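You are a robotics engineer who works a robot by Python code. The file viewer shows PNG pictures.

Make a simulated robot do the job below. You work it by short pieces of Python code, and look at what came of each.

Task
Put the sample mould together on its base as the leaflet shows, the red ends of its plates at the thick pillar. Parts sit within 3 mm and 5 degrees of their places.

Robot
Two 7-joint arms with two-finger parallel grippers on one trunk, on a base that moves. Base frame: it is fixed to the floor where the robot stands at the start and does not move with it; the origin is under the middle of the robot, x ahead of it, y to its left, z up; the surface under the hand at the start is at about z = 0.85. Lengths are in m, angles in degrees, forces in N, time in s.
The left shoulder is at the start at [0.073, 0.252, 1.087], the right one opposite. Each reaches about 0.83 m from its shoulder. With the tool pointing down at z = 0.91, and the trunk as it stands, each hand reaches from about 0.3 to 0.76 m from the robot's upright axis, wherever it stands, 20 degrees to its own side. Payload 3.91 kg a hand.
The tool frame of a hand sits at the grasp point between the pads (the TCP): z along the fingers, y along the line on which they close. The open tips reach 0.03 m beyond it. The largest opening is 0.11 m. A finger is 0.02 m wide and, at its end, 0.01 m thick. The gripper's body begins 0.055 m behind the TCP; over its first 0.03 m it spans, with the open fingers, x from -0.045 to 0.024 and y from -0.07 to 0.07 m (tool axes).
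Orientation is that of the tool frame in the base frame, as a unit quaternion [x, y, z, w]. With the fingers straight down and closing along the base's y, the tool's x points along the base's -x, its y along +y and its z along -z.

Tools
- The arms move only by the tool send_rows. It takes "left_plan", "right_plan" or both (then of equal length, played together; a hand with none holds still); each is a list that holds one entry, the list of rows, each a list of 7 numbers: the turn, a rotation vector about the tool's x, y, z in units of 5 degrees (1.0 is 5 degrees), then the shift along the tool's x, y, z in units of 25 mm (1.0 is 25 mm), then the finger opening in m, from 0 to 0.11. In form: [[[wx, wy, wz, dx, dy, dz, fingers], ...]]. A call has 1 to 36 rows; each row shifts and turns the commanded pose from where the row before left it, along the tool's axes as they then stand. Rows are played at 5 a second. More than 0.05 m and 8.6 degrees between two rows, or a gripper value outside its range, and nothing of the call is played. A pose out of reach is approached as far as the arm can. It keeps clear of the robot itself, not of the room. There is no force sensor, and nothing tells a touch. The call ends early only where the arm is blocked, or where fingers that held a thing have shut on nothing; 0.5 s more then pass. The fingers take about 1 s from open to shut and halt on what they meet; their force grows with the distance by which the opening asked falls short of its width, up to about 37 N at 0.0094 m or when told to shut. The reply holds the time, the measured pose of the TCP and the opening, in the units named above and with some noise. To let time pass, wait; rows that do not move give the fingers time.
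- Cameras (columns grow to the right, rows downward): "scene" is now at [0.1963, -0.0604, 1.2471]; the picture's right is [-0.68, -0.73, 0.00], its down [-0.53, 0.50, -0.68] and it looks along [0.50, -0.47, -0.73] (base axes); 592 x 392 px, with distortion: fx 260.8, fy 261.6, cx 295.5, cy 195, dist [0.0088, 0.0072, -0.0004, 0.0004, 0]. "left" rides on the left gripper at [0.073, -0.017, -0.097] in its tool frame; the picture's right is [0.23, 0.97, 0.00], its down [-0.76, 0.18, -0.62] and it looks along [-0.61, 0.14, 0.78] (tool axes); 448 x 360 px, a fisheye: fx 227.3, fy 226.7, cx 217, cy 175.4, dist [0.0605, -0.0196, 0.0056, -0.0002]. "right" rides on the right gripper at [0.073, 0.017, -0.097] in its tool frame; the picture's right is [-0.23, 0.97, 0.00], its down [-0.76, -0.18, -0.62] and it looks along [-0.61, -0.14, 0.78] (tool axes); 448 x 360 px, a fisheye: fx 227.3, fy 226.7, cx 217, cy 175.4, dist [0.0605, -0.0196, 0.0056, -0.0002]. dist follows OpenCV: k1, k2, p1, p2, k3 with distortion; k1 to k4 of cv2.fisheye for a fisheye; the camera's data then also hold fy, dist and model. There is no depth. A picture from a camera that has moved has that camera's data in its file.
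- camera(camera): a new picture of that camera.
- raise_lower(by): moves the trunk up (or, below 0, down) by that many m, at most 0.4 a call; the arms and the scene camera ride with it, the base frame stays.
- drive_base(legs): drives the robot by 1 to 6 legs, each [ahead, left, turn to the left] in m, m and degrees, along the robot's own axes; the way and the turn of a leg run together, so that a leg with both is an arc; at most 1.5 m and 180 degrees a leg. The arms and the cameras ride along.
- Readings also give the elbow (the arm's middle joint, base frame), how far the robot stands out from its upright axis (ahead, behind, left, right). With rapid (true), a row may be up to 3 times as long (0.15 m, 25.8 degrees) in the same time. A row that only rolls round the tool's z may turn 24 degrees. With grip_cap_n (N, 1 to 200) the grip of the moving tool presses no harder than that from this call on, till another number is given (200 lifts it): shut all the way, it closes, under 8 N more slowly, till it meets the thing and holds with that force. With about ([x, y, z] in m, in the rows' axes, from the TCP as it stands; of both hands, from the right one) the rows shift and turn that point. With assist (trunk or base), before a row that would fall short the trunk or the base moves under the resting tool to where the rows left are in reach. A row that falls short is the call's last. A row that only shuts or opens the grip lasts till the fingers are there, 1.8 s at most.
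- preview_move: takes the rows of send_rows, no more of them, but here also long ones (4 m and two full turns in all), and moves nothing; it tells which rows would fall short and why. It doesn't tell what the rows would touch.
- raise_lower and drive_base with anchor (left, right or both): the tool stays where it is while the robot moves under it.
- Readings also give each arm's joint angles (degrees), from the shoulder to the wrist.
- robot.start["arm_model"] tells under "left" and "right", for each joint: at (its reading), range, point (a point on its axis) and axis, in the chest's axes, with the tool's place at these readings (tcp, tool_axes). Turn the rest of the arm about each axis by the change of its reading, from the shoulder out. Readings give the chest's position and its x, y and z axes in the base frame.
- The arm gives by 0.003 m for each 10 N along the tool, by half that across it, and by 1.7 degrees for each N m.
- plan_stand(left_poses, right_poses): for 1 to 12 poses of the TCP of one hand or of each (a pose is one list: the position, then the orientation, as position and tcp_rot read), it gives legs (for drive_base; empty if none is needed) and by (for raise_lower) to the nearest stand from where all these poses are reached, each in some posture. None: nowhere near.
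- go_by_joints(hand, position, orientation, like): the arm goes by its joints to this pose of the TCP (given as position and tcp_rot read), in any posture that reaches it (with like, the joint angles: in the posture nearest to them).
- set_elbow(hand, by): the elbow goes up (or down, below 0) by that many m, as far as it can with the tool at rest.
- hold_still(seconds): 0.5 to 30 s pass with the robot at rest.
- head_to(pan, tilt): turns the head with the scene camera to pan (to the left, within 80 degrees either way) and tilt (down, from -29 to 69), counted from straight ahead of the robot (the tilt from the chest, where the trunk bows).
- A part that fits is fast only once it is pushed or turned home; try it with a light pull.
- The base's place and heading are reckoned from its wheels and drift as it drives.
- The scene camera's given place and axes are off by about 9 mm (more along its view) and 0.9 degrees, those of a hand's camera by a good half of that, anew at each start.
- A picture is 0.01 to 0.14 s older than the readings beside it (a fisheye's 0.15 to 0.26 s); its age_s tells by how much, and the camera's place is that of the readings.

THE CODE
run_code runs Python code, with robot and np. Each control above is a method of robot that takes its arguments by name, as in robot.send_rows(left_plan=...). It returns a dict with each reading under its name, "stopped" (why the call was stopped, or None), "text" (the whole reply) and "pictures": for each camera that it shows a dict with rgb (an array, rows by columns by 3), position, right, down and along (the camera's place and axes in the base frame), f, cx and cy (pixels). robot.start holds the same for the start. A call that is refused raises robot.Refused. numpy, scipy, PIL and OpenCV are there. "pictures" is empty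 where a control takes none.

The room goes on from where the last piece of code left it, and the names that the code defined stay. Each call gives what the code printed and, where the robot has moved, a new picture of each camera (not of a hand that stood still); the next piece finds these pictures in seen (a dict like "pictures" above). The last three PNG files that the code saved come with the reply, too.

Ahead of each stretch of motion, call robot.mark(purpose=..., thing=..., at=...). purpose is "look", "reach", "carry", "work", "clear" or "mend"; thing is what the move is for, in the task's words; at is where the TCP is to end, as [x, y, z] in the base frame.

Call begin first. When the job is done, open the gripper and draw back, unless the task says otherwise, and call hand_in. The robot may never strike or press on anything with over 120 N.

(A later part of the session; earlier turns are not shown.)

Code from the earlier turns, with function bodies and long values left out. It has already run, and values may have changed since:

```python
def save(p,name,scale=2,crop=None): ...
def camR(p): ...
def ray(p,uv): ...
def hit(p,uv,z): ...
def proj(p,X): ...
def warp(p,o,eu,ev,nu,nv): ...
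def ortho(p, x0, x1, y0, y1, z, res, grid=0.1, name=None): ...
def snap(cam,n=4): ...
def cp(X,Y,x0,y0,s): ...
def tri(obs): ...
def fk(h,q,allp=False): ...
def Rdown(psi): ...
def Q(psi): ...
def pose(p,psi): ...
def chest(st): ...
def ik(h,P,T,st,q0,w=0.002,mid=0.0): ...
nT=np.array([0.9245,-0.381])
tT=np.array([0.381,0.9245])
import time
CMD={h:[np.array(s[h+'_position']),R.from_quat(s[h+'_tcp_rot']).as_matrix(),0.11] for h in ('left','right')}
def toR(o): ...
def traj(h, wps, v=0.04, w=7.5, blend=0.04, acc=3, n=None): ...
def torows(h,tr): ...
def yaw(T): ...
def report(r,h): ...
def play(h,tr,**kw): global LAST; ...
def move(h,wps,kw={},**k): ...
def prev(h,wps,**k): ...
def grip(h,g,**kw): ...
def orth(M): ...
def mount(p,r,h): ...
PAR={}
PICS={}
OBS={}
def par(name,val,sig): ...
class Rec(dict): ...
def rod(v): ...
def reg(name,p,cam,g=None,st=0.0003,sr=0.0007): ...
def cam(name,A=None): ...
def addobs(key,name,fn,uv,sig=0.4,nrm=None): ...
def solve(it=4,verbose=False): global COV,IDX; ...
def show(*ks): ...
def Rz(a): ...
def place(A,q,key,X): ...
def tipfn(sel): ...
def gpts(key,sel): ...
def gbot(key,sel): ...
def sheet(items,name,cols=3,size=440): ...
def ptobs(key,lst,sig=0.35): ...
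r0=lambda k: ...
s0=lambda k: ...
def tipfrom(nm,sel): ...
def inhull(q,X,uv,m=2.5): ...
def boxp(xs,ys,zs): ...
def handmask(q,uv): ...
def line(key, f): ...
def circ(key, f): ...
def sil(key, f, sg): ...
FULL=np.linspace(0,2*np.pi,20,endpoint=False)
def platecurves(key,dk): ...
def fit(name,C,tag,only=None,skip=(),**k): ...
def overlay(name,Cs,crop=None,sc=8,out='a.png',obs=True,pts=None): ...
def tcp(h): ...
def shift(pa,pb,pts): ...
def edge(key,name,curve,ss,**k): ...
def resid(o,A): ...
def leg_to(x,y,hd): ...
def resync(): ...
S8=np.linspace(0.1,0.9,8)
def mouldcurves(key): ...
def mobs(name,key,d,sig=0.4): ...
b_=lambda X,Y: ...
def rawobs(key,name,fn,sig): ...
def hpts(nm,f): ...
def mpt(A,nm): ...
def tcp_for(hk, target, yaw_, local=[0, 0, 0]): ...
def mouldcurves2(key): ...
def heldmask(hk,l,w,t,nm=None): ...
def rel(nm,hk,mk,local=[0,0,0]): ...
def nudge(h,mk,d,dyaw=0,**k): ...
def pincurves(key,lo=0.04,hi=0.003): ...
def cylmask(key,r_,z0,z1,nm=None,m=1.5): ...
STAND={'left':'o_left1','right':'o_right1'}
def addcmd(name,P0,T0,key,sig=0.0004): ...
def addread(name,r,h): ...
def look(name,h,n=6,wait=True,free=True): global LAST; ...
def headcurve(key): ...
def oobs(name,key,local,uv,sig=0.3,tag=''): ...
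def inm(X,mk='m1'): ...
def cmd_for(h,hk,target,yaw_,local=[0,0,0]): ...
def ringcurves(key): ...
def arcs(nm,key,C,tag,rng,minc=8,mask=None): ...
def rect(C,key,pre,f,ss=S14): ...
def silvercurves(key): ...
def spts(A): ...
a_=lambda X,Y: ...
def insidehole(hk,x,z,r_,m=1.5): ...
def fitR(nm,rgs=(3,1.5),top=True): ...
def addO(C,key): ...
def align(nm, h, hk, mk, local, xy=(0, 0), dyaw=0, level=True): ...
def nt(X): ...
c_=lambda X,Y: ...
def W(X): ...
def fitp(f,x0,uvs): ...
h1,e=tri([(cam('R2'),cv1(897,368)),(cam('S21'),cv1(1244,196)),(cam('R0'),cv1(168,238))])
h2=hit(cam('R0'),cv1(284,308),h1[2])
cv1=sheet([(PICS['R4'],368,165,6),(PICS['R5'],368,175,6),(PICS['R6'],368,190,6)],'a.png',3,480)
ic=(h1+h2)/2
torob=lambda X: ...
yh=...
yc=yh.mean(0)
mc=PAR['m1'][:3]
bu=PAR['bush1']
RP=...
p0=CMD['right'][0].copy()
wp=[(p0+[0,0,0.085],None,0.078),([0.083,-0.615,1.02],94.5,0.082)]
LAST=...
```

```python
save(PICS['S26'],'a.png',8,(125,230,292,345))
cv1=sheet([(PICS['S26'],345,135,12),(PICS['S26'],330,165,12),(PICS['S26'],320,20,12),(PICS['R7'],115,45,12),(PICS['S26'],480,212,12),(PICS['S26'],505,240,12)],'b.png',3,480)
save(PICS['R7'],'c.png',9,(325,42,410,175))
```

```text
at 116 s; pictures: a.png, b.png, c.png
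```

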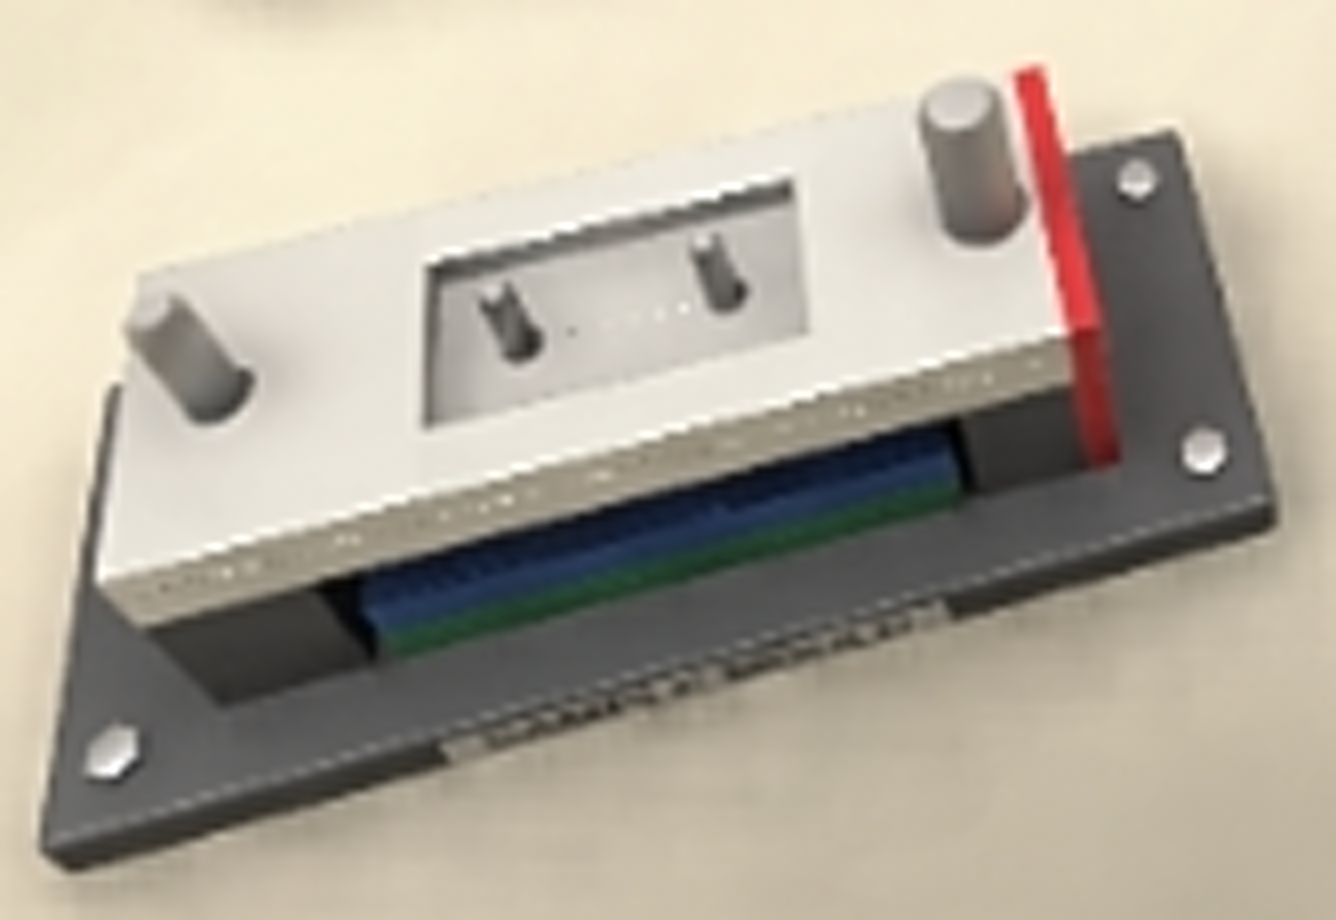

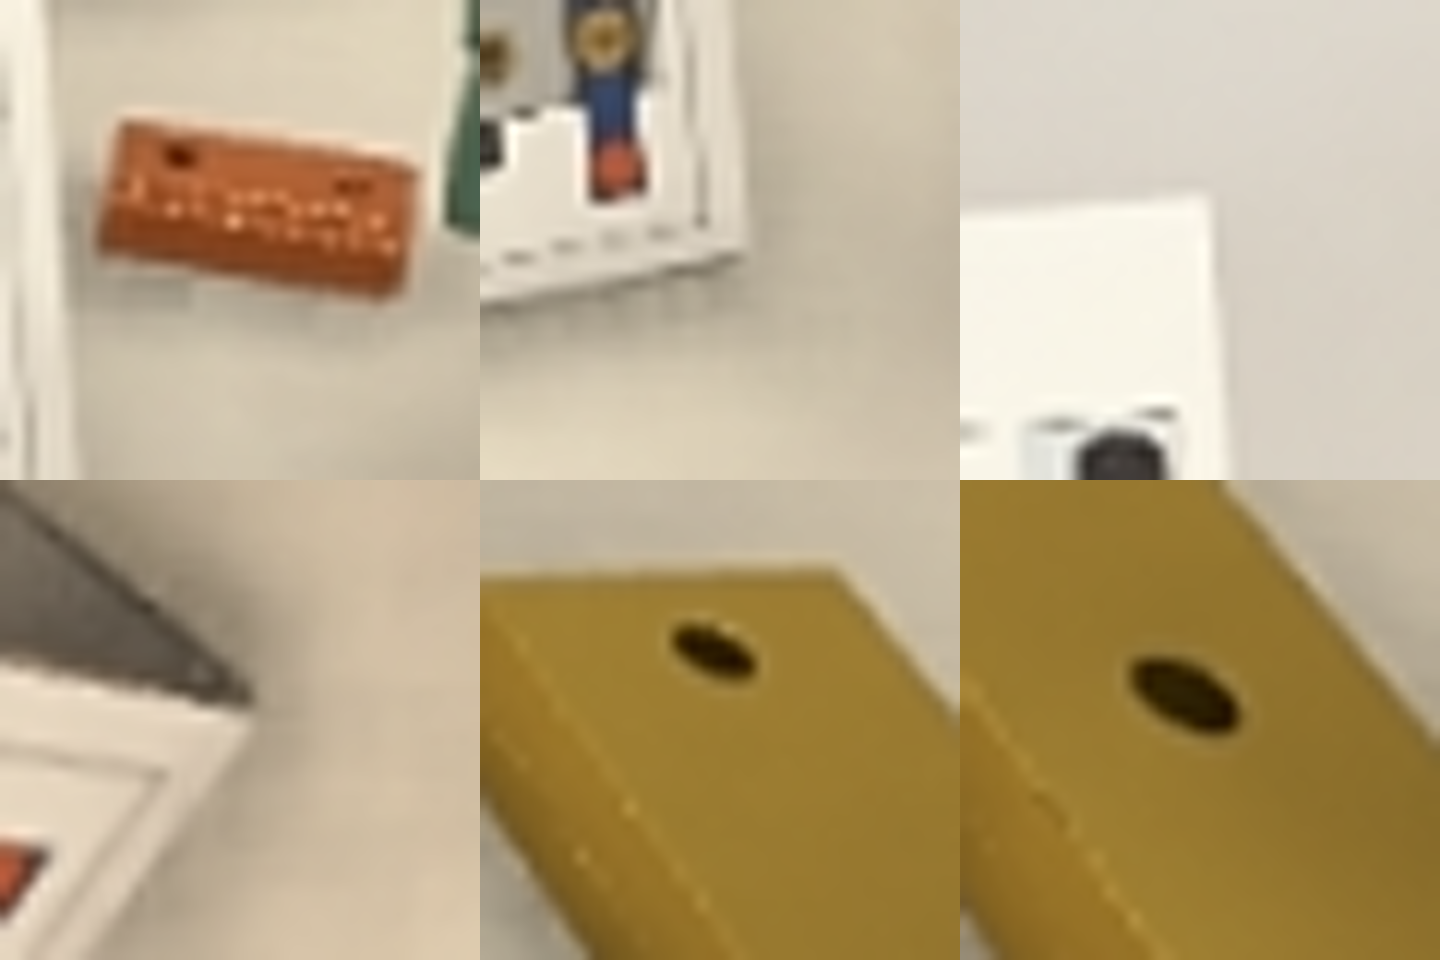

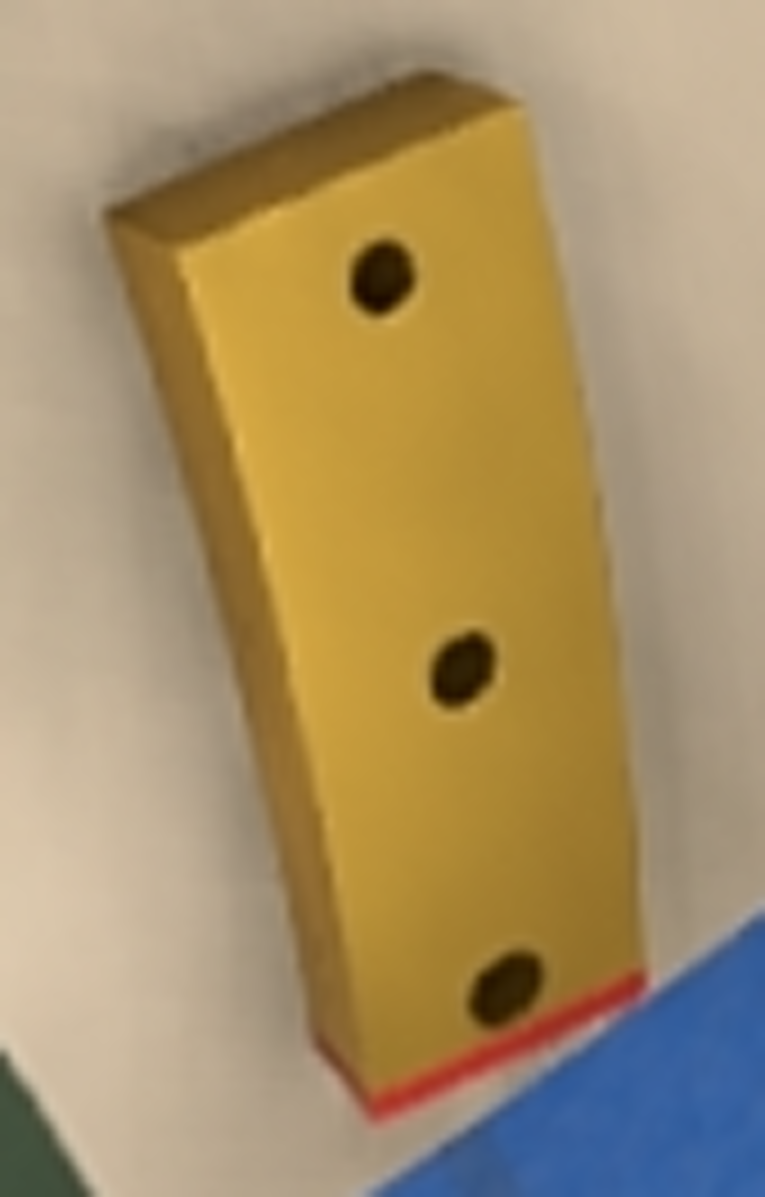

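```python
t0=time.time()
c_=lambda X,Y:cp(X,Y,125,230,8); a_=lambda X,Y:cp(X,Y,325,42,9)
par('m2',PAR['m1'],[0.02,0.02,0.001,0.03]); M2=mouldcurves2('m2'); addO(M2,'m2')
mobs('S26','m2',{'s-r':c_(112,753),'s+l':c_(1136,180),'s+r':c_(1204,452),'P+':c_(959,103),'P-':c_(148,312),'f-or':c_(218,708),'f+ir':c_(975,493)},0.3)
par('sv2',PAR['m1']+[0,0,0.0523,0],[0.02,0.02,0.01,0.03]); SV2=silvercurves('sv2')
rawobs('svon','S26',lambda A,q:A['sv2']-A['m2']-[0,0,A['mk'][3]+A['sd'][8],0],np.array([0.0005,0.0005,0.0002,0.006]))
def kpts(A): a,b=A['sd'][4:6]; return [[-a,b,0],[a,b,0],[a,-b,0],[-a,-b,0]]
oobs('S26','sv2',kpts,[c_(424,267),c_(796,177),c_(809,331),c_(423,429)],0.3)
oobs('R5','h_silver',kpts,[cp(*a,110,0,6) for a in [(567,1161),(393,676),(737,596),(836,1108)]],0.3)
par('yel',[yc[0],yc[1],0.873,np.radians(143.2)],1); par('yd',[0.082,0.029,0.008,0.0055,0.0065,0.028],[0.001,0.0005,0.001,0.001,0.002,0.005])
def yelcurves(key):
    C={}; rect(C,key,'',lambda A:(A['yd'][0],A['yd'][1],0)); rect(C,key,'b',lambda A:(A['yd'][0],A['yd'][1],-A['yd'][5]),S8)
    for t,sg,i in (('H+',1,2),('H-',-1,3),('H0',0,4)): C[t]=(circ(key,lambda A,sg=sg,i=i:(sg*A['mp'][0],0,0,A['yd'][i])),FULL)
    return C
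YC=yelcurves('yel')
oobs('R7','yel',lambda A:[[A['mp'][0],0,0],[0,0,0],[-A['mp'][0],0,0]],[a_(507,990),a_(463,670),a_(383,277)])
oobs('S26','yel',lambda A:[[0,0,0],[-A['mp'][0],0,0]],[cv1(1186,696),cv1(714,654)])
ptobs('leafBR',[('S26',cv1(748,251)),('R7',cv1(253,712))],0.5)
par('bush2',PAR['bush1'],[0.02,0.02,0.001]); ptobs('bush2',[('S26',cp(654.5,957,0,0,2.5))],0.4)
rawobs('bushrel','S26',lambda A,q:(A['bush2']-A['m2'][:3])@Rz(A['m2'][3])-(A['bush1']-A['m1'][:3])@Rz(A['m1'][3]),0.0002)
solve(3)
fit('R7',YC,'y',only=('H+','H0','H-','l','r','near','bnear','br'),rng=2,minc=8); solve(3); solve(1,['R7','S26'])
show('m2','m1','sv2','sd','yel','yd','leafBR','bush2'); print(nt(PAR['leafBR']))
c=cam('S26'); ih=hit(c,[cv1(180,155),cv1(353,186)],0.8664); print(ih,nt(ih),np.linalg.norm(ih[0]-ih[1]),np.degrees(np.arctan2(*(ih[0]-ih[1])[[1,0]])))
e1=hit(c,[cv1(95,252),cv1(395,302)],0.8455); print(e1,np.linalg.norm(e1[0]-e1[1]),np.degrees(np.arctan2(*(e1[0]-e1[1])[[1,0]])))
lt,e=tri([(c,cv1(1210,195)),(cam('R0'),[0,0])]) if False else (None,None)
d=ray(c,cv1(1210,195))[0]; o=c['position']; q=cam('R7'); nrm=np.cross(*ray(q,[cv1(253,712),cp(10,138,0,0,3)])); lt=o+d*((q['position']-o)@nrm)/(d@nrm); print('leaflet top right',lt,nt(lt))
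print('wall',nt(hit(c,[[60,176],[355,132],[400,124],[525,102]],0.846)),time.time()-t0)
```

```text
('R7', 'read') [ 0. -0. -0. -0. -0. -0.]
('R7', 'cmd') [ 0. -0. -0. -0. -0. -0.]
('S26', 'mpts') [ 0.06 -0.12 -0.07 -0.2  -0.13 -0.22 -0.17  0.37  0.04 -0.05 -0.19 -0.1   1.1   0.36]
('S26', 'svon') [-0. -0. -0.  0.]
('S26', 'sv2o') [ 0.31 -0.38 -0.48 -0.06  0.13  0.16 -0.19  0.31]
('R7', 'yelo') [-0.07 -0.1   0.01  0.01 -0.05  0.05]
('S26', 'yelo') [-0.02  0.04  0.02 -0.05]
('S26', 'leafBR') [-0.18 -0.14]
('R7', 'leafBR') [ 0.13 -0.01]
('S26', 'bush2') [ 0.14 -0.13]
('S26', 'bushrel') [-0. -0. -0.]
('R7', 'yl') n14 mean 0.07 rms 0.20
('R7', 'ynear') n14 mean -0.01 rms 0.13
('R7', 'yr') n13 mean -0.04 rms 0.12
('R7', 'ybnear') n8 mean 0.01 rms 0.11
('R7', 'ybr') n8 mean -0.04 rms 0.12
('R7', 'yH+') n20 mean -0.00 rms 0.09
('R7', 'yH-') n20 mean 0.00 rms 0.09
('R7', 'yH0') n20 mean -0.01 rms 0.12
m2 [ 0.4492 -0.477   0.8611 -1.9735] +- [0.0008 0.0007 0.0006 0.0024]
m1 [ 0.4468 -0.4701  0.8608 -1.9719] +- [0.0001 0.0002 0.0005 0.0009]
sv2 [ 0.4491 -0.4774  0.9131 -1.9718] +- [0.0008 0.0007 0.0008 0.0047]
sd [0.0819 0.0287 0.0081 0.0053 0.0325 0.0167 0.0079 0.0037 0.0182] +- [0.0003 0.0001 0.     0.0001 0.0001 0.0001 0.0002 0.     0.0005]
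yel [ 0.1584 -0.9     0.8705  2.4955] +- [0.0006 0.0006 0.0009 0.0023]
yd [0.0818 0.0291 0.0079 0.0055 0.0065 0.024 ] +- [0.0002 0.0002 0.0002 0.0002 0.0002 0.0006]
leafBR [ 0.4682 -0.8312  0.8515] +- [0.0009 0.0008 0.0016]
bush2 [ 0.2896 -0.4688  0.8746] +- [0.0008 0.0008 0.0007]
[[ 0.75  -0.59   0.852]]
[[ 0.5422 -0.9399  0.8664]
 [ 0.5117 -0.9594  0.8664]] [[ 0.859 -0.662  0.866]
 [ 0.839 -0.692  0.866]] 0.03617151808539478 32.57376485357784
[[ 0.5475 -0.924   0.8455]
 [ 0.4953 -0.96    0.8455]] 0.06337084218098728 34.54372663249335
leaflet top right [ 0.606  -0.892   1.1103] [[ 0.9   -0.594  1.11 ]]
wall [[ 0.98   0.046  0.846]
 [ 0.959 -0.702  0.846]
 [ 0.961 -0.853  0.846]
 [ 0.962 -1.332  0.846]] 2.6978559494018555
at 116 s; pictures: none, as the robot has not moved
```

```python
ic=ih.mean(0); pre=np.r_[ic[:2]-0.01*tT-0.005*nT,0.94]
wp=[(np.r_[0.76*nT-0.69*tT,0.99],124.5,None),(pre,None,None)]
if prev('right',wp+[(np.r_[ic[:2],0.888],None,None)],v=0.03):
    robot.mark(purpose="reach",thing="copper insert",at=[ic[0],ic[1],0.888])
    r=move('right',wp,v=0.03)
    look('R8','right'); look('S27','scene',wait=False)
    save(PICS['R8'],'a.png',10,(160,65,290,165)); save(PICS['S27'],'b.png',6,(300,0,500,200))
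```

```text
12 every row is in reach
right t 118.1 stop None pos [0.5189, -0.957, 0.9392] err mm [ 0.4 -0.  -0.8] rot err [ 0.1  -0.05  0.06] psi 124.6 grip 0.0818
   q [133.0, 40.5, -109.2, 50.6, -75.7, 87.4, 46.6] elbow [0.2162, -0.8798, 1.1342] base [0.0242, -0.356, -17.1] chest [0.079, -0.3699, 1.0966]
R8 read [ 0.5187 -0.957   0.9395] minus cmd [ 0.2 -0.  -0.5] grip 0.0818
at 119 s; pictures: scene, right, a.png, b.png
```

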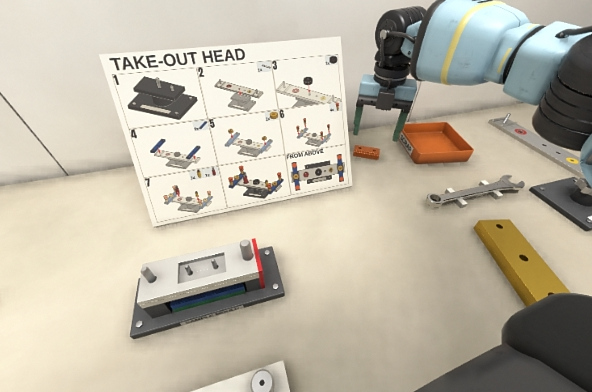

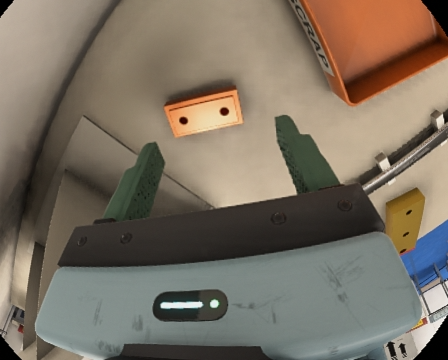

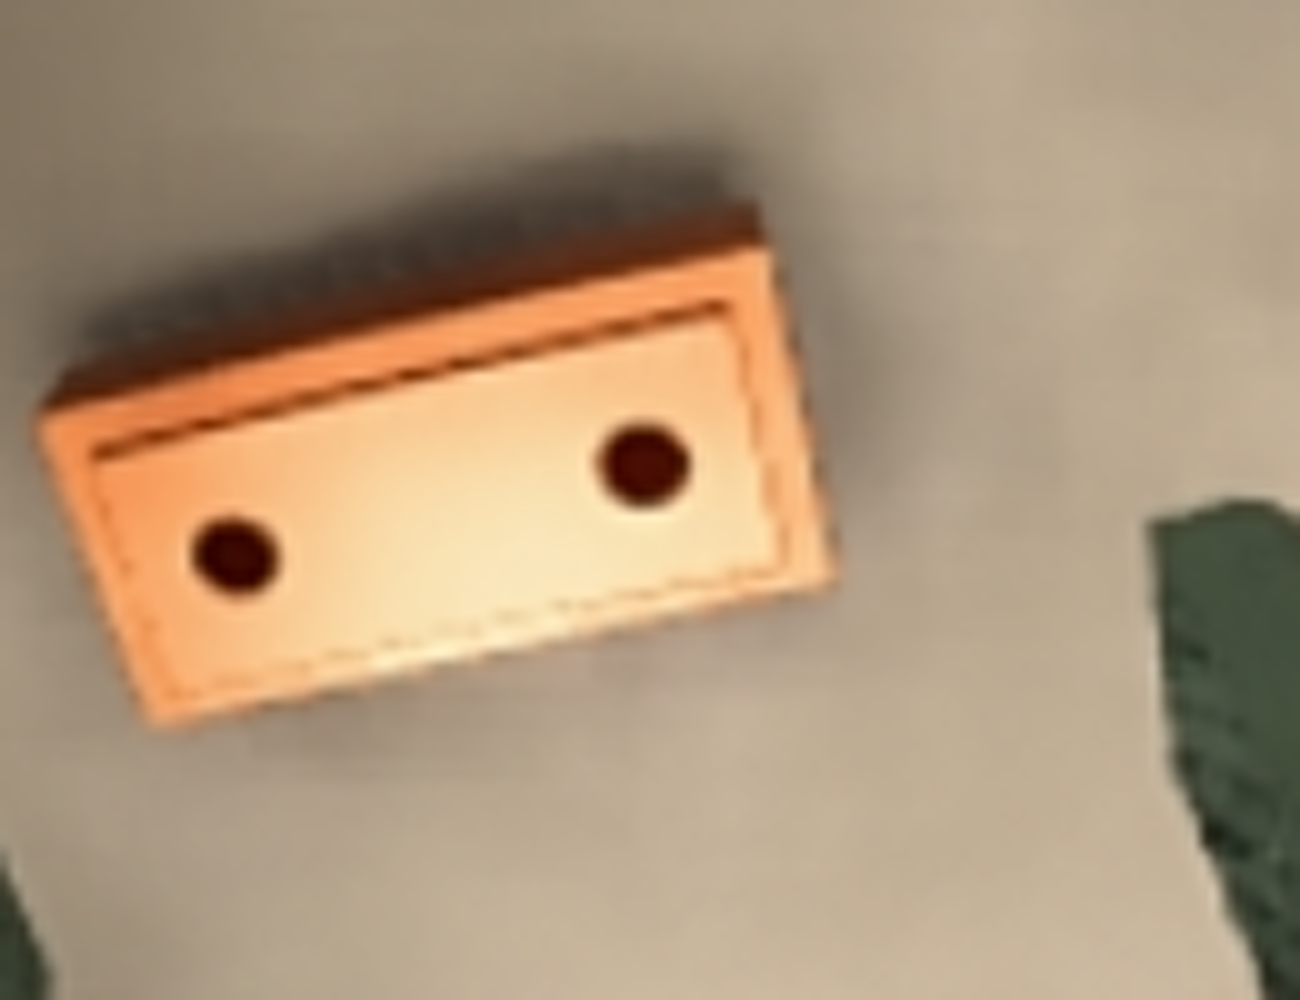

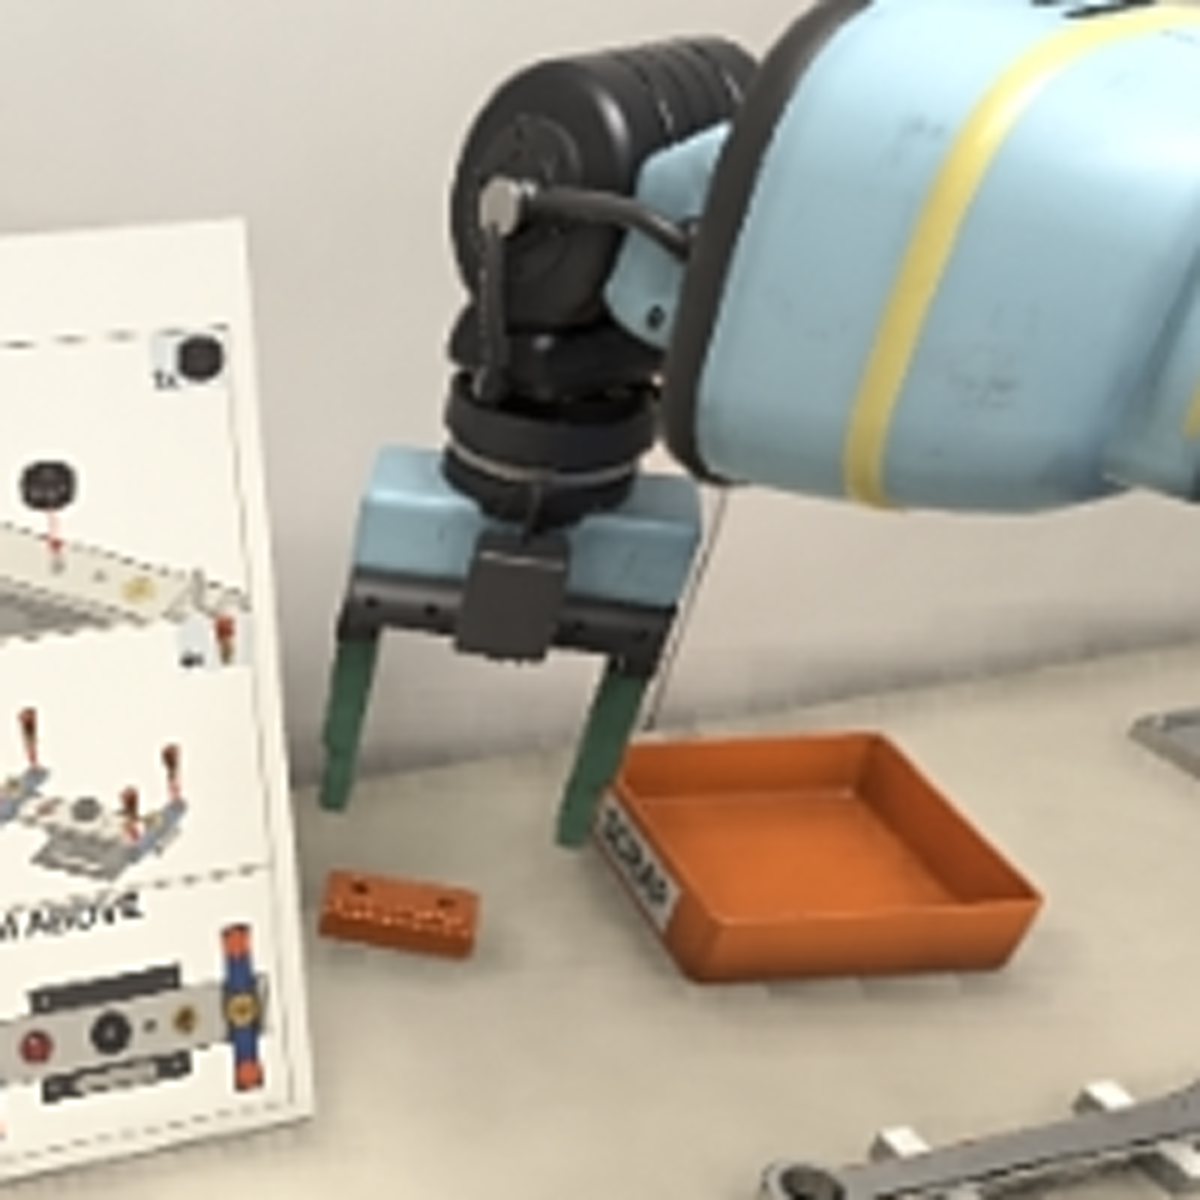

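```python
a_=lambda X,Y:cp(X,Y,160,65,10)
par('ins',[ic[0],ic[1],0.866,np.radians(-145.5)],1); par('id',[0.032,0.016,0.004,0.019,0.028,0.012,0.0037],[0.001,0.001,0.002,0.003,0.002,0.002,0.001])
def inscurves(key):
    C={}; rect(C,key,'',lambda A:(A['id'][0],A['id'][1],-A['id'][2])); rect(C,key,'b',lambda A:(A['id'][0],A['id'][1],-A['id'][3])); rect(C,key,'t',lambda A:(A['id'][4],A['id'][5],0),S8)
    for t,sg in (('p+',1),('p-',-1)): C[t]=(circ(key,lambda A,sg=sg:(sg*A['gdim'][3],0,0,A['id'][6])),FULL)
    return C
IC=inscurves('ins'); hp=lambda A:[[A['gdim'][3],0,0],[-A['gdim'][3],0,0]]
oobs('R8','ins',hp,[a_(644,466),a_(236,557)]); oobs('S26','ins',hp,[cv1(353,186),cv1(180,155)],0.4)
oobs('R8','ins',lambda A:[[sx*A['id'][0],sy*A['id'][1],-A['id'][2]] for sx,sy in ((1,1),(1,-1),(-1,-1),(-1,1))],[a_(770,240),a_(838,585),a_(152,731),a_(33,415)],0.4,'c')
oobs('R8','yel',lambda A:[[0,0,0],[-A['mp'][0],0,0]],[[404.6,235.2],[408.2,211.7]],1.0)
solve(3); del OBS[('R8','yelo')]
# the same insert in the earlier side view, for its heights
par('ins1',[0.5255,-0.9427,0.866,np.radians(-144.5)],0.02); IC1=inscurves('ins1'); oobs('R2','ins1',lambda A:hp(A)[0],[cp(897-480,368,408,118,12)]); oobs('S21','ins1',lambda A:hp(A)[0],[cp(1244-960,196,330,70,12)],0.4); solve(2)
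for it in range(2):
    fit('R8',IC,'i',only=('p+','p-','l','r','far','near'),rng=1.5,minc=10); fit('R8',YC,'y',only=('H0','H-'),rng=1.5,minc=10)
    for nm in ('S26','S27'): fit(nm,IC,'i',only=('br','tl'),rng=1.5,minc=15)
    fit('S27',M2,'m',only=('s-r','s+r','s+l'),rng=1.5,minc=15); fit('S27',YC,'y',only=('H0','H-'),rng=1.5,minc=10)
    fit('R2',IC1,'i',only=('br','tl'),rng=2,minc=15); solve(3)
show('ins','id','ins1','yel','yd'); q=cam('R8'); print('in tool',q['T'].T@(PAR['ins'][:3]-q['P']),np.degrees(PAR['ins'][3])+270-yaw(q['T']))
overlay('R8',[IC]); overlay('R2',[IC1],out='b.png',crop=(420,115,448,165),sc=20); overlay('S26',[IC],out='c.png',crop=(348,140,385,165),sc=24)
```

```text
no edge R8 yH-
no edge R8 yH0
no edge R2 itl
no edge R8 yH-
no edge R8 yH0
no edge R2 itl
ins [ 0.5297 -0.9531  0.8632 -2.5385] +- [0.0004 0.0005 0.0008 0.0031]
id [0.0316 0.0157 0.0031 0.0168 0.028  0.0122 0.0039] +- [0.0001 0.0001 0.0003 0.0005 0.002  0.0009 0.0001]
ins1 [ 0.5259 -0.9431  0.8665 -2.5247] +- [0.0026 0.0037 0.0028 0.0177]
yel [ 0.1586 -0.9001  0.8703  2.4957] +- [0.0005 0.0005 0.0008 0.0021]
yd [0.0818 0.0291 0.0079 0.0055 0.0064 0.024 ] +- [0.0002 0.0001 0.0002 0.0001 0.0001 0.0006]
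in tool [ 0.0027 -0.0111  0.0765] 0.020384066438722925
R8 crop (153, 74, 252, 147) 12
at 119 s; pictures: a.png, b.png, c.png
```

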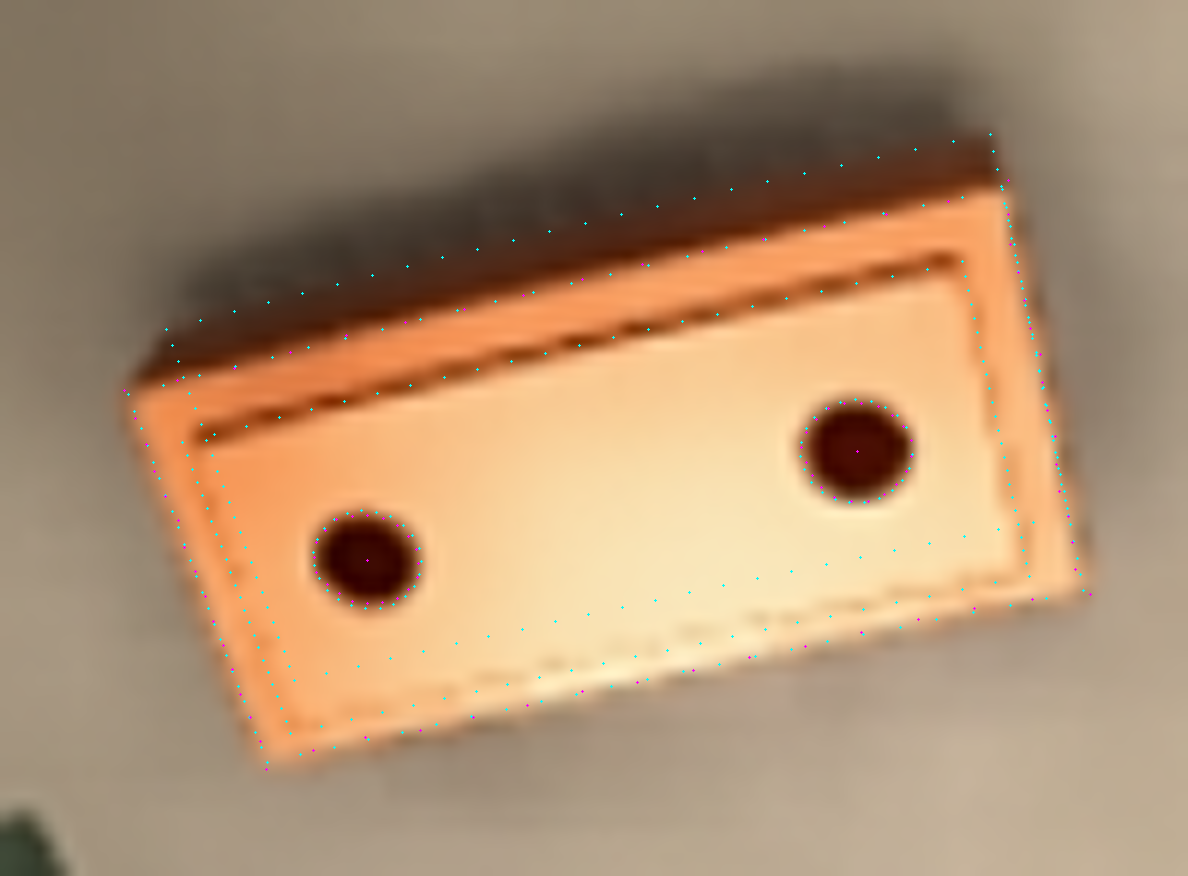

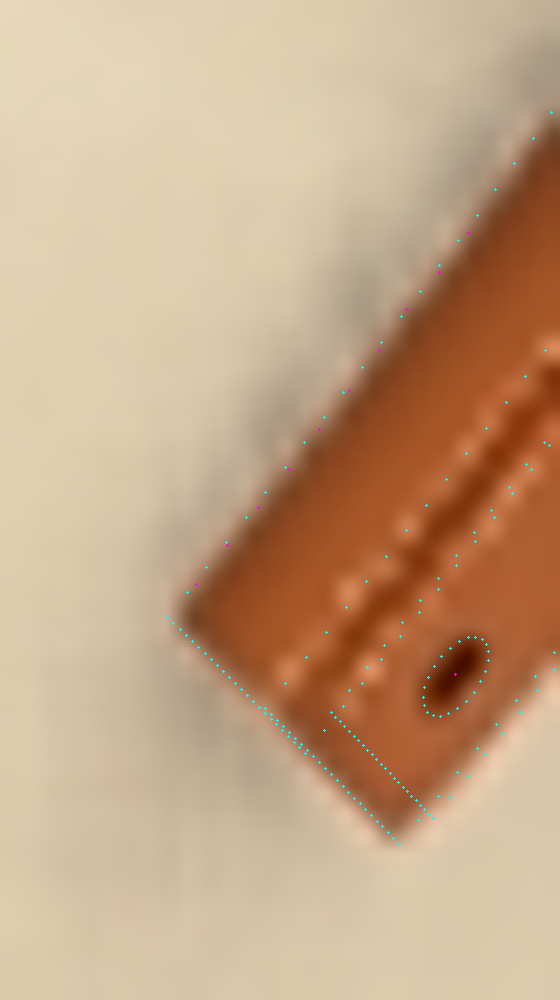

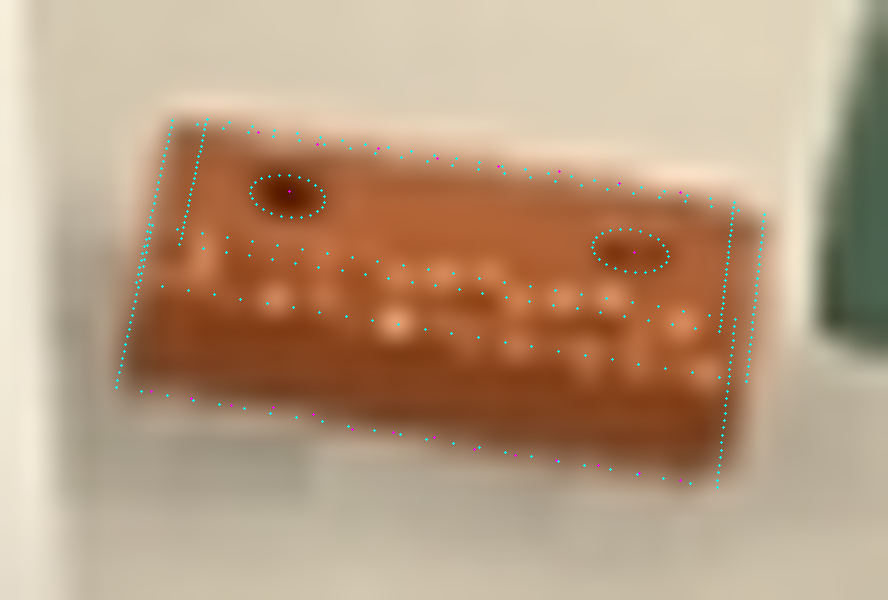

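```python
tg=CMD['right'][0]+(PAR['ins'][:3]+[0,0,0.0243]-q['P'])
r=move('right',[(tg+[0,0,0.026],None,0.08),(tg,None,0.078)],v=0.016,blend=0.012)
r=grip('right',0.05)
look('R9','right')
q=cam('R9'); d=q['T'].T@(PAR['ins'][:3]-q['P']); print(d)
par('h_ins',[-d[0],d[1],-d[2],np.pi/2,0,0],[0.003,0.003,0.003,0.02,0.004,0.004]); HI=inscurves('h_ins')
for rg in (2.5,1.5):
    fit('R9',HI,'hi',only=('p+','p-','l','r'),rng=rg,minc=8); solve(2)
rawobs('insz','R9',lambda A,q:place(A,q,'h_ins',[0,0,0])[0][2]-A['ins'][2],0.0002); solve(2)
show('h_ins','id'); overlay('R9',[HI])
```

```text
right t 120.2 stop None pos [0.5305, -0.954, 0.8874] err mm [ 1.2 -1.  -0.4] rot err [-0.05 -0.1   0.06] psi 124.6 grip 0.0787
   q [127.2, 38.2, -108.8, 47.4, -76.1, 82.5, 45.8] elbow [0.2321, -0.8728, 1.1103] base [0.0243, -0.356, -17.1] chest [0.0789, -0.3699, 1.0966]
right t 121.0 stop None pos [0.5306, -0.954, 0.8874] err mm [ 1.3 -1.  -0.4] rot err [-0.05 -0.1   0.06] psi 124.6 grip 0.0637
   q [127.2, 38.2, -108.8, 47.4, -76.1, 82.5, 45.8] elbow [0.2321, -0.8728, 1.1103] base [0.0243, -0.356, -17.1] chest [0.079, -0.3699, 1.0966]
R9 read [ 0.5306 -0.954   0.8874] minus cmd [ 1.3 -1.  -0.4] grip 0.0637
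[-0.0004  0.      0.0244]
h_ins [ 0.0012 -0.0001 -0.0239  1.5752 -0.0009  0.0002] +- [0.0003 0.0002 0.0006 0.0041 0.0038 0.0039]
id [0.0316 0.0157 0.0031 0.0169 0.028  0.012  0.0039] +- [0.0001 0.0001 0.0002 0.0005 0.002  0.0009 0.0001]
R9 crop (154, 98, 275, 183) 10
at 122 s; pictures: scene, right, a.png
```

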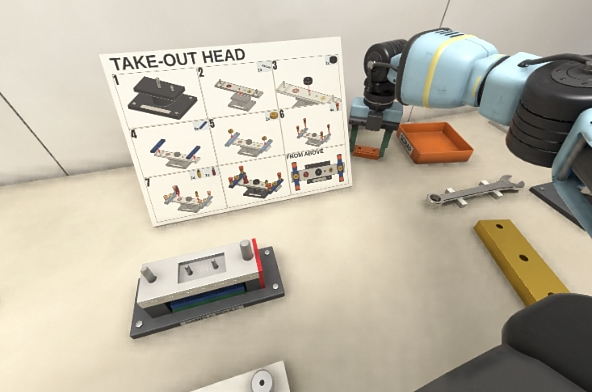

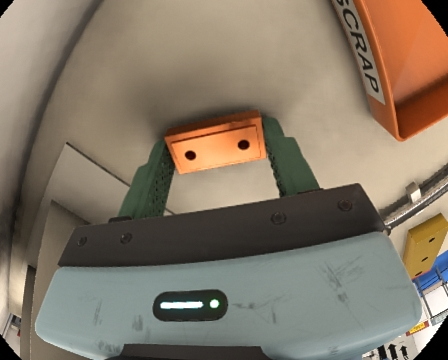

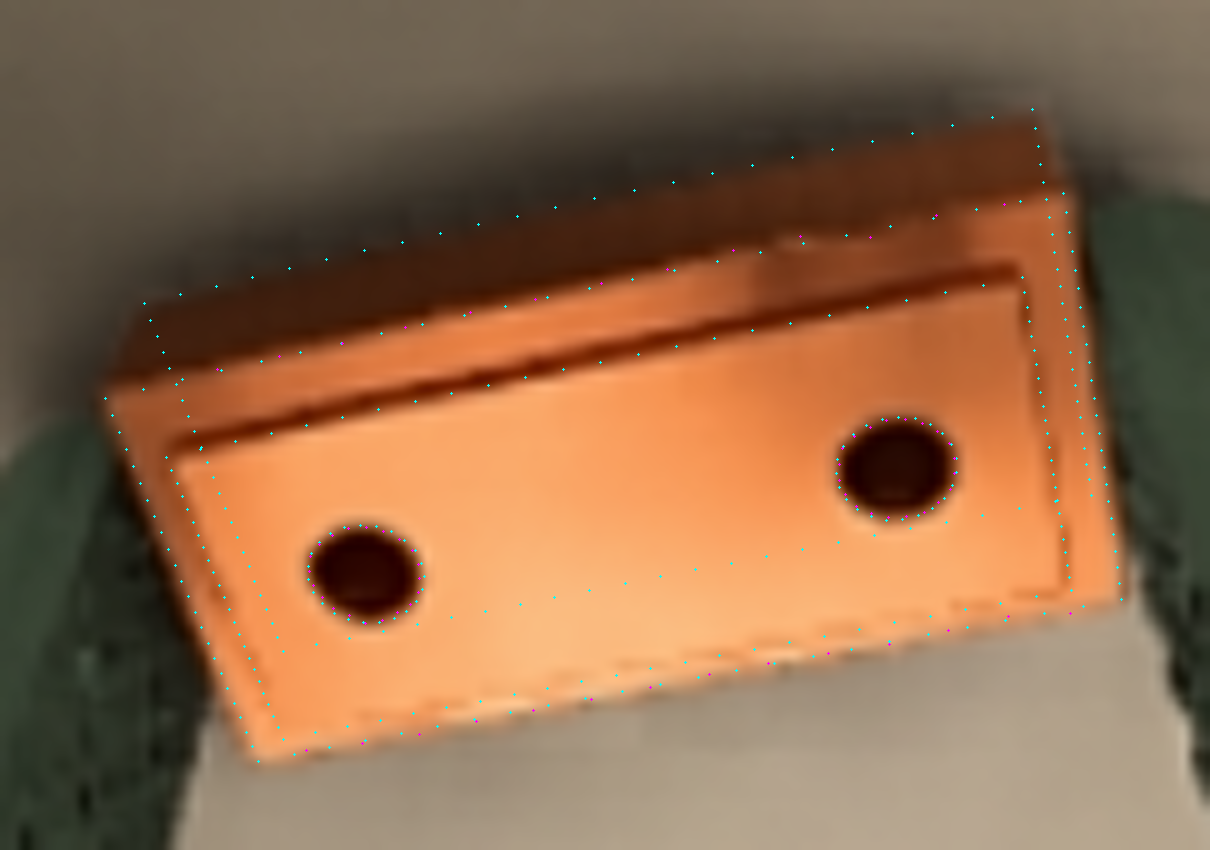

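```python
m=PAR['m2']; tg,psi=cmd_for('right','h_ins',place(PAR,None,'m2',[0,0,0.062+0.008+0.0175])[0],m[3]); print(tg,psi)
p0=CMD['right'][0].copy(); T1=Rz(np.radians(psi-yaw(CMD['right'][1])))@CMD['right'][1]
wp=[(p0+np.r_[-0.008*tT,0.05],None,None),(np.r_[0.70*nT-0.68*tT,0.99],None,None),(np.r_[0.63*nT-0.52*tT,1.012],Rz(np.radians(12))@CMD['right'][1],None),(np.r_[tg[:2],1.015],T1,None),(tg,None,None)]
if prev('right',wp,v=0.033,blend=0.04):
    robot.mark(purpose="carry",thing="copper insert",at=[tg[0],tg[1],0.947])
    r=move('right',wp,v=0.033,blend=0.04,acc=4)
    look('R10','right'); look('S28','scene',wait=False)
    overlay('R10',[HI,SV2,{k:M2[k] for k in ('T+','T-','s+l','s-l','s+r','s-r')}],crop=(60,40,390,215),sc=4); overlay('S28',[M2],crop=(125,200,292,345),sc=8,out='b.png')
```

```text
[ 0.4496 -0.4772  0.9729] -203.34418484952877
23 every row is in reach
right t 126.8 stop None pos [0.4495, -0.4793, 0.9709] err mm [-0.1 -2.1 -2. ] rot err [-0.18  0.27  0.03] psi 156.7 grip 0.0637
   q [141.5, 12.2, -100.8, 99.9, -70.7, 81.1, 90.6] elbow [0.3069, -0.7468, 1.1982] base [0.0243, -0.356, -17.1] chest [0.079, -0.3699, 1.097]
R10 read [ 0.4498 -0.4789  0.9713] minus cmd [ 0.2 -1.7 -1.6] grip 0.0637
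at 127 s; pictures: scene, right, a.png, b.png
```

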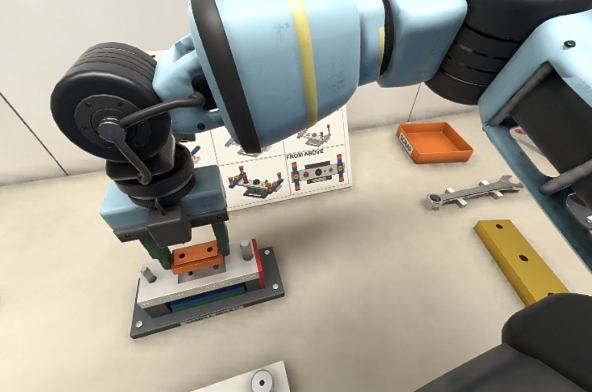

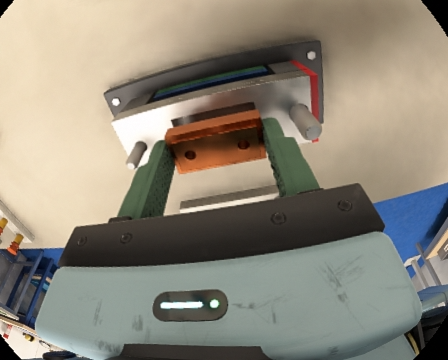

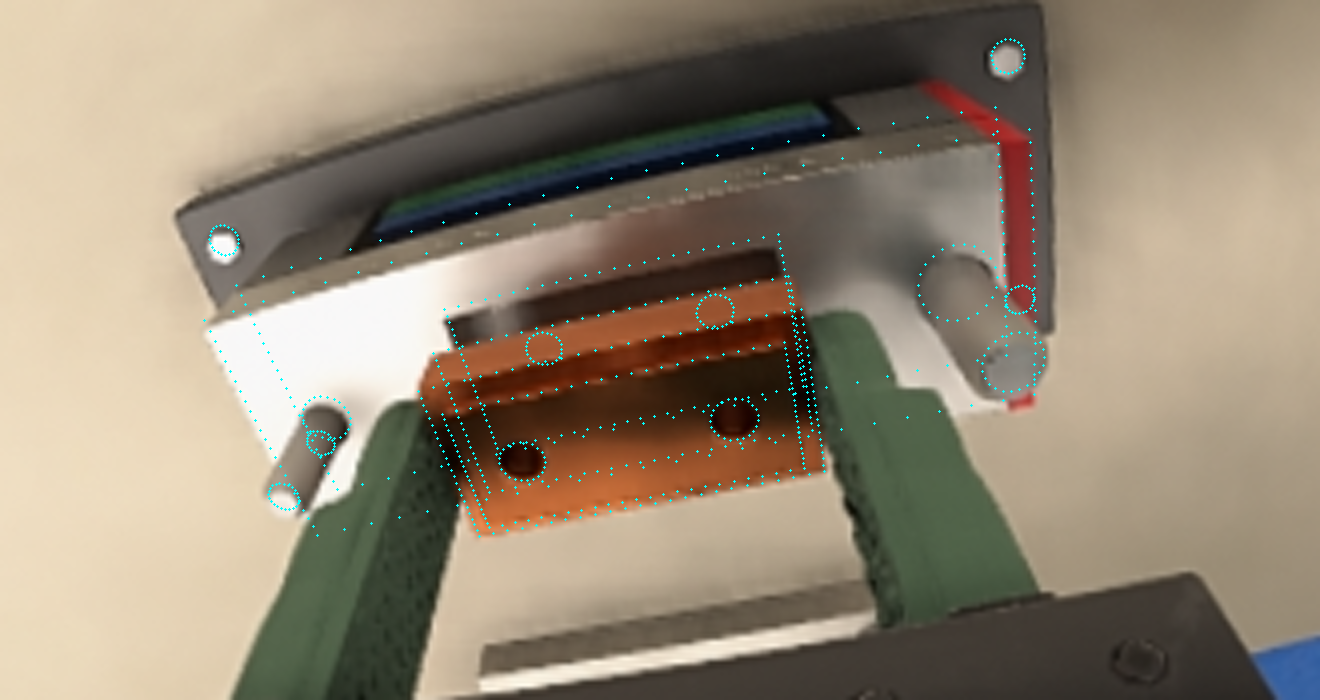

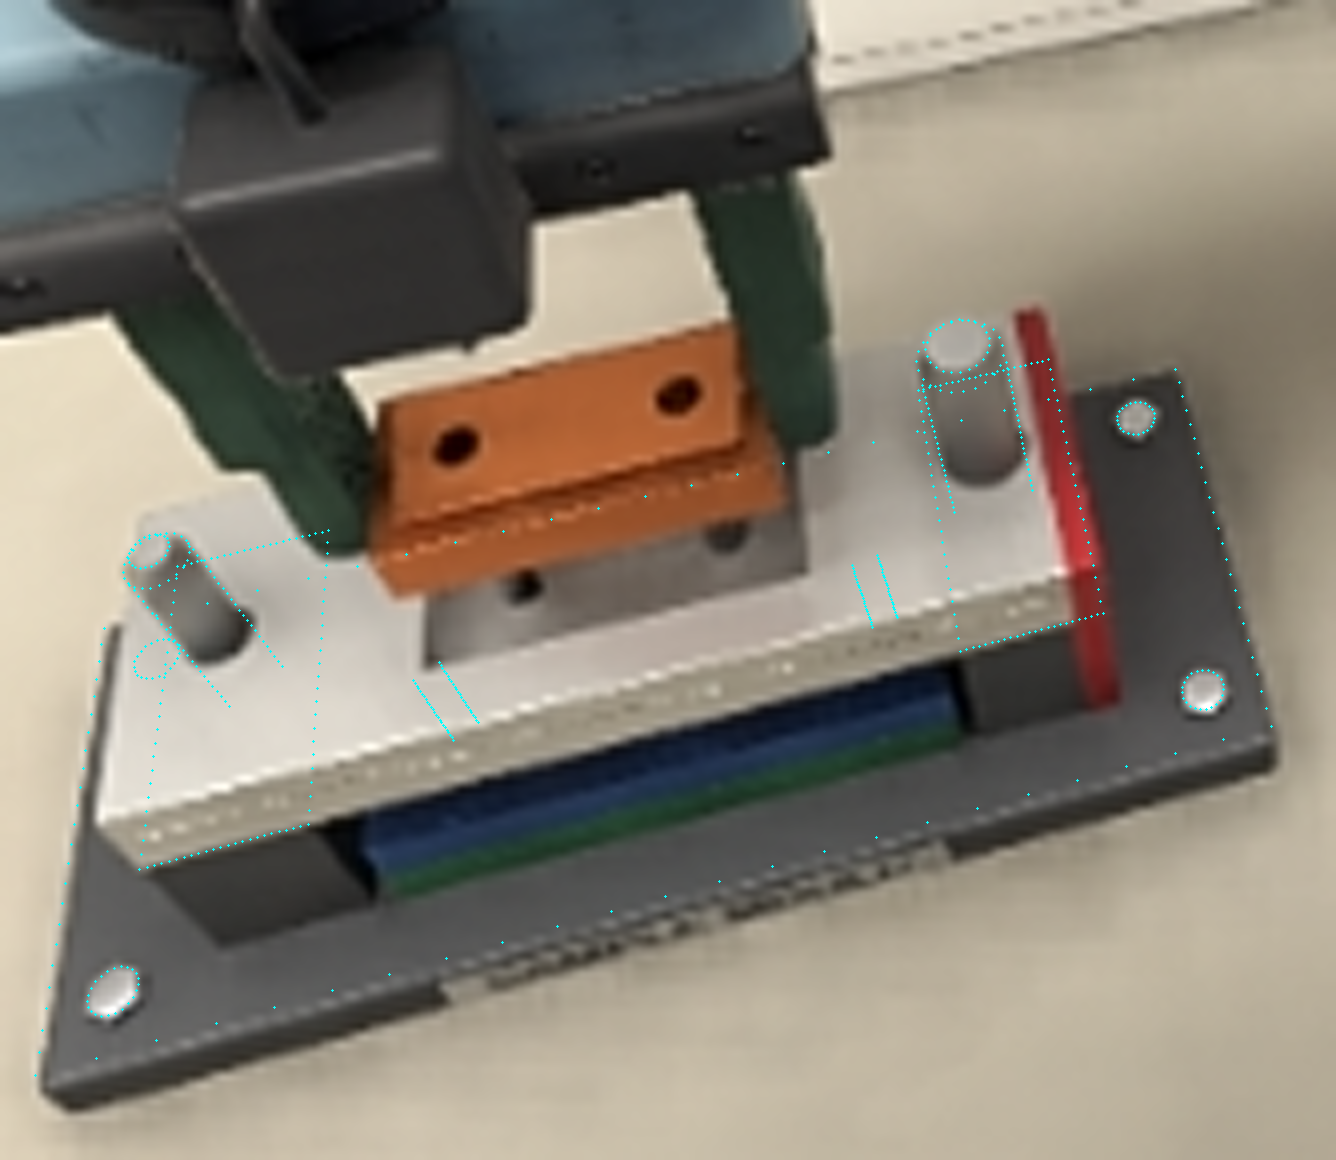

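```python
c_=lambda X,Y:cp(X,Y,125,200,8)
addobs('hi','S28',hpts('R10',lambda A,q:place(A,q,'h_ins',hp(A))),[c_(678,396),c_(457,445)],0.2)
mobs('S28','m2',{'P+':c_(958,345),'P-':c_(147,552)},0.3)
a_=lambda X,Y:cp(X,Y,60,40,4)
mobs('R10','m2',{'s-l':a_(224,246),'s+l':a_(1007,61)},0.5); solve(2)
for it in range(2):
    for nm in ('S28','S26'): fit(nm,M2,'m',only=('s-r','s+r','s+l','T+'),rng=1.5,minc=15)
    fit('S28',SV2,'sv',only=('kr',),rng=1.5,minc=15); fit('S26',SV2,'sv',only=('kl','knear','kr','kfar'),rng=1.5,minc=10)
    fit('R10',M2,'m',only=('s-l','s+l','T-'),rng=1.5,minc=10); fit('R10',HI,'hi',only=('p+','p-','r'),rng=1.5,minc=12)
    fit('R10',SV2,'sv',only=('kl',),rng=3.5,minc=12); fit('R10',HI,'hi',only=('bl',),rng=1.5,minc=12)
    solve(3)
solve(1,['R10','S28']); show('m2','sv2','h_ins','id','sd','c_right'); print(inm(PAR['sv2'][:3],'m2'))
rel('R10','h_ins','sv2',[0,0,-0.0175]); rel('R10','h_ins','m2',[0,0,-0.0175])
c=cam('S26'); print('pin tops',inm(hit(c,[cp(705,240,125,230,8),cp(492,293,125,230,8)],PAR['m2'][2]+0.062),'sv2'))
overlay('R10',[HI,SV2,{k:M2[k] for k in ('T+','T-','s+l','s-l','O+','O-')}],crop=(215,40,335,175),sc=9); overlay('R10',[HI,SV2,{k:M2[k] for k in ('T+','T-','s+l','s-l','O+','O-')}],crop=(100,75,220,180),sc=9,out='b.png')
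```

```text
('R10', 'read') [ 0.  0.  0.  0. -0. -0.]
('R10', 'cmd') [ 0. -0. -0. -0.  0. -0.]
('S28', 'hi') [ 0.06 -0.09 -0.19  0.22]
('S28', 'mpts') [-0.01 -0.15  0.18 -0.11]
('R10', 'mpts') [-0.19  0.4  -0.32  0.18]
('S28', 'ms+l') n20 mean 0.02 rms 0.16
('S28', 'ms+r') n20 mean 0.05 rms 0.14
('S28', 'ms-r') n20 mean -0.01 rms 0.12
('S28', 'mT+') n20 mean -0.05 rms 0.16
('S28', 'svkr') n8 mean 0.03 rms 0.09
('R10', 'ms+l') n20 mean -0.22 rms 0.30
('R10', 'ms-l') n20 mean -0.07 rms 0.24
('R10', 'mT-') n10 mean -0.08 rms 0.25
('R10', 'hir') n13 mean 0.21 rms 0.48
('R10', 'hip+') n15 mean -0.04 rms 0.25
('R10', 'hip-') n20 mean -0.05 rms 0.19
('R10', 'svkl') n8 mean -0.00 rms 0.19
('R10', 'hibl') n14 mean -0.09 rms 0.23
m2 [ 0.4483 -0.4763  0.8615 -1.972 ] +- [0.0003 0.0003 0.0005 0.001 ]
sv2 [ 0.448  -0.4767  0.9134 -1.9724] +- [0.0003 0.0004 0.0005 0.0036]
h_ins [ 0.001  -0.0001 -0.0239  1.573  -0.0025  0.001 ] +- [0.0002 0.0001 0.0005 0.0031 0.0037 0.0036]
id [0.0316 0.0157 0.003  0.0164 0.028  0.0124 0.0039] +- [0.0001 0.0001 0.0001 0.0003 0.002  0.0007 0.    ]
sd [0.0819 0.0287 0.008  0.0052 0.0326 0.0167 0.0079 0.0037 0.018 ] +- [0.0002 0.0001 0.     0.0001 0.0001 0.0001 0.0002 0.     0.0003]
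c_right [-0.0043 -0.008  -0.0015  0.0016  0.0006 -0.0068] +- [0.0009 0.0008 0.0008 0.0002 0.0003 0.0004]
[ 0.48 -0.18 51.88]
R10 h_ins in sv2 mm [ 0.62  1.86 17.17] yaw -0.25 pitch 0.16 roll -0.23 | fit-read mm [0.73 0.46 0.68] fit-campose [-0.81 -1.13  0.53]
R10 h_ins in m2 mm [ 1.1   1.68 69.05] yaw -0.28 pitch 0.16 roll -0.23 | fit-read mm [0.73 0.46 0.68] fit-campose [-0.81 -1.13  0.53]
pin tops [[ 17.67   0.71  10.12]
 [-18.36   0.38  10.12]]
at 127 s; pictures: a.png, b.png
```

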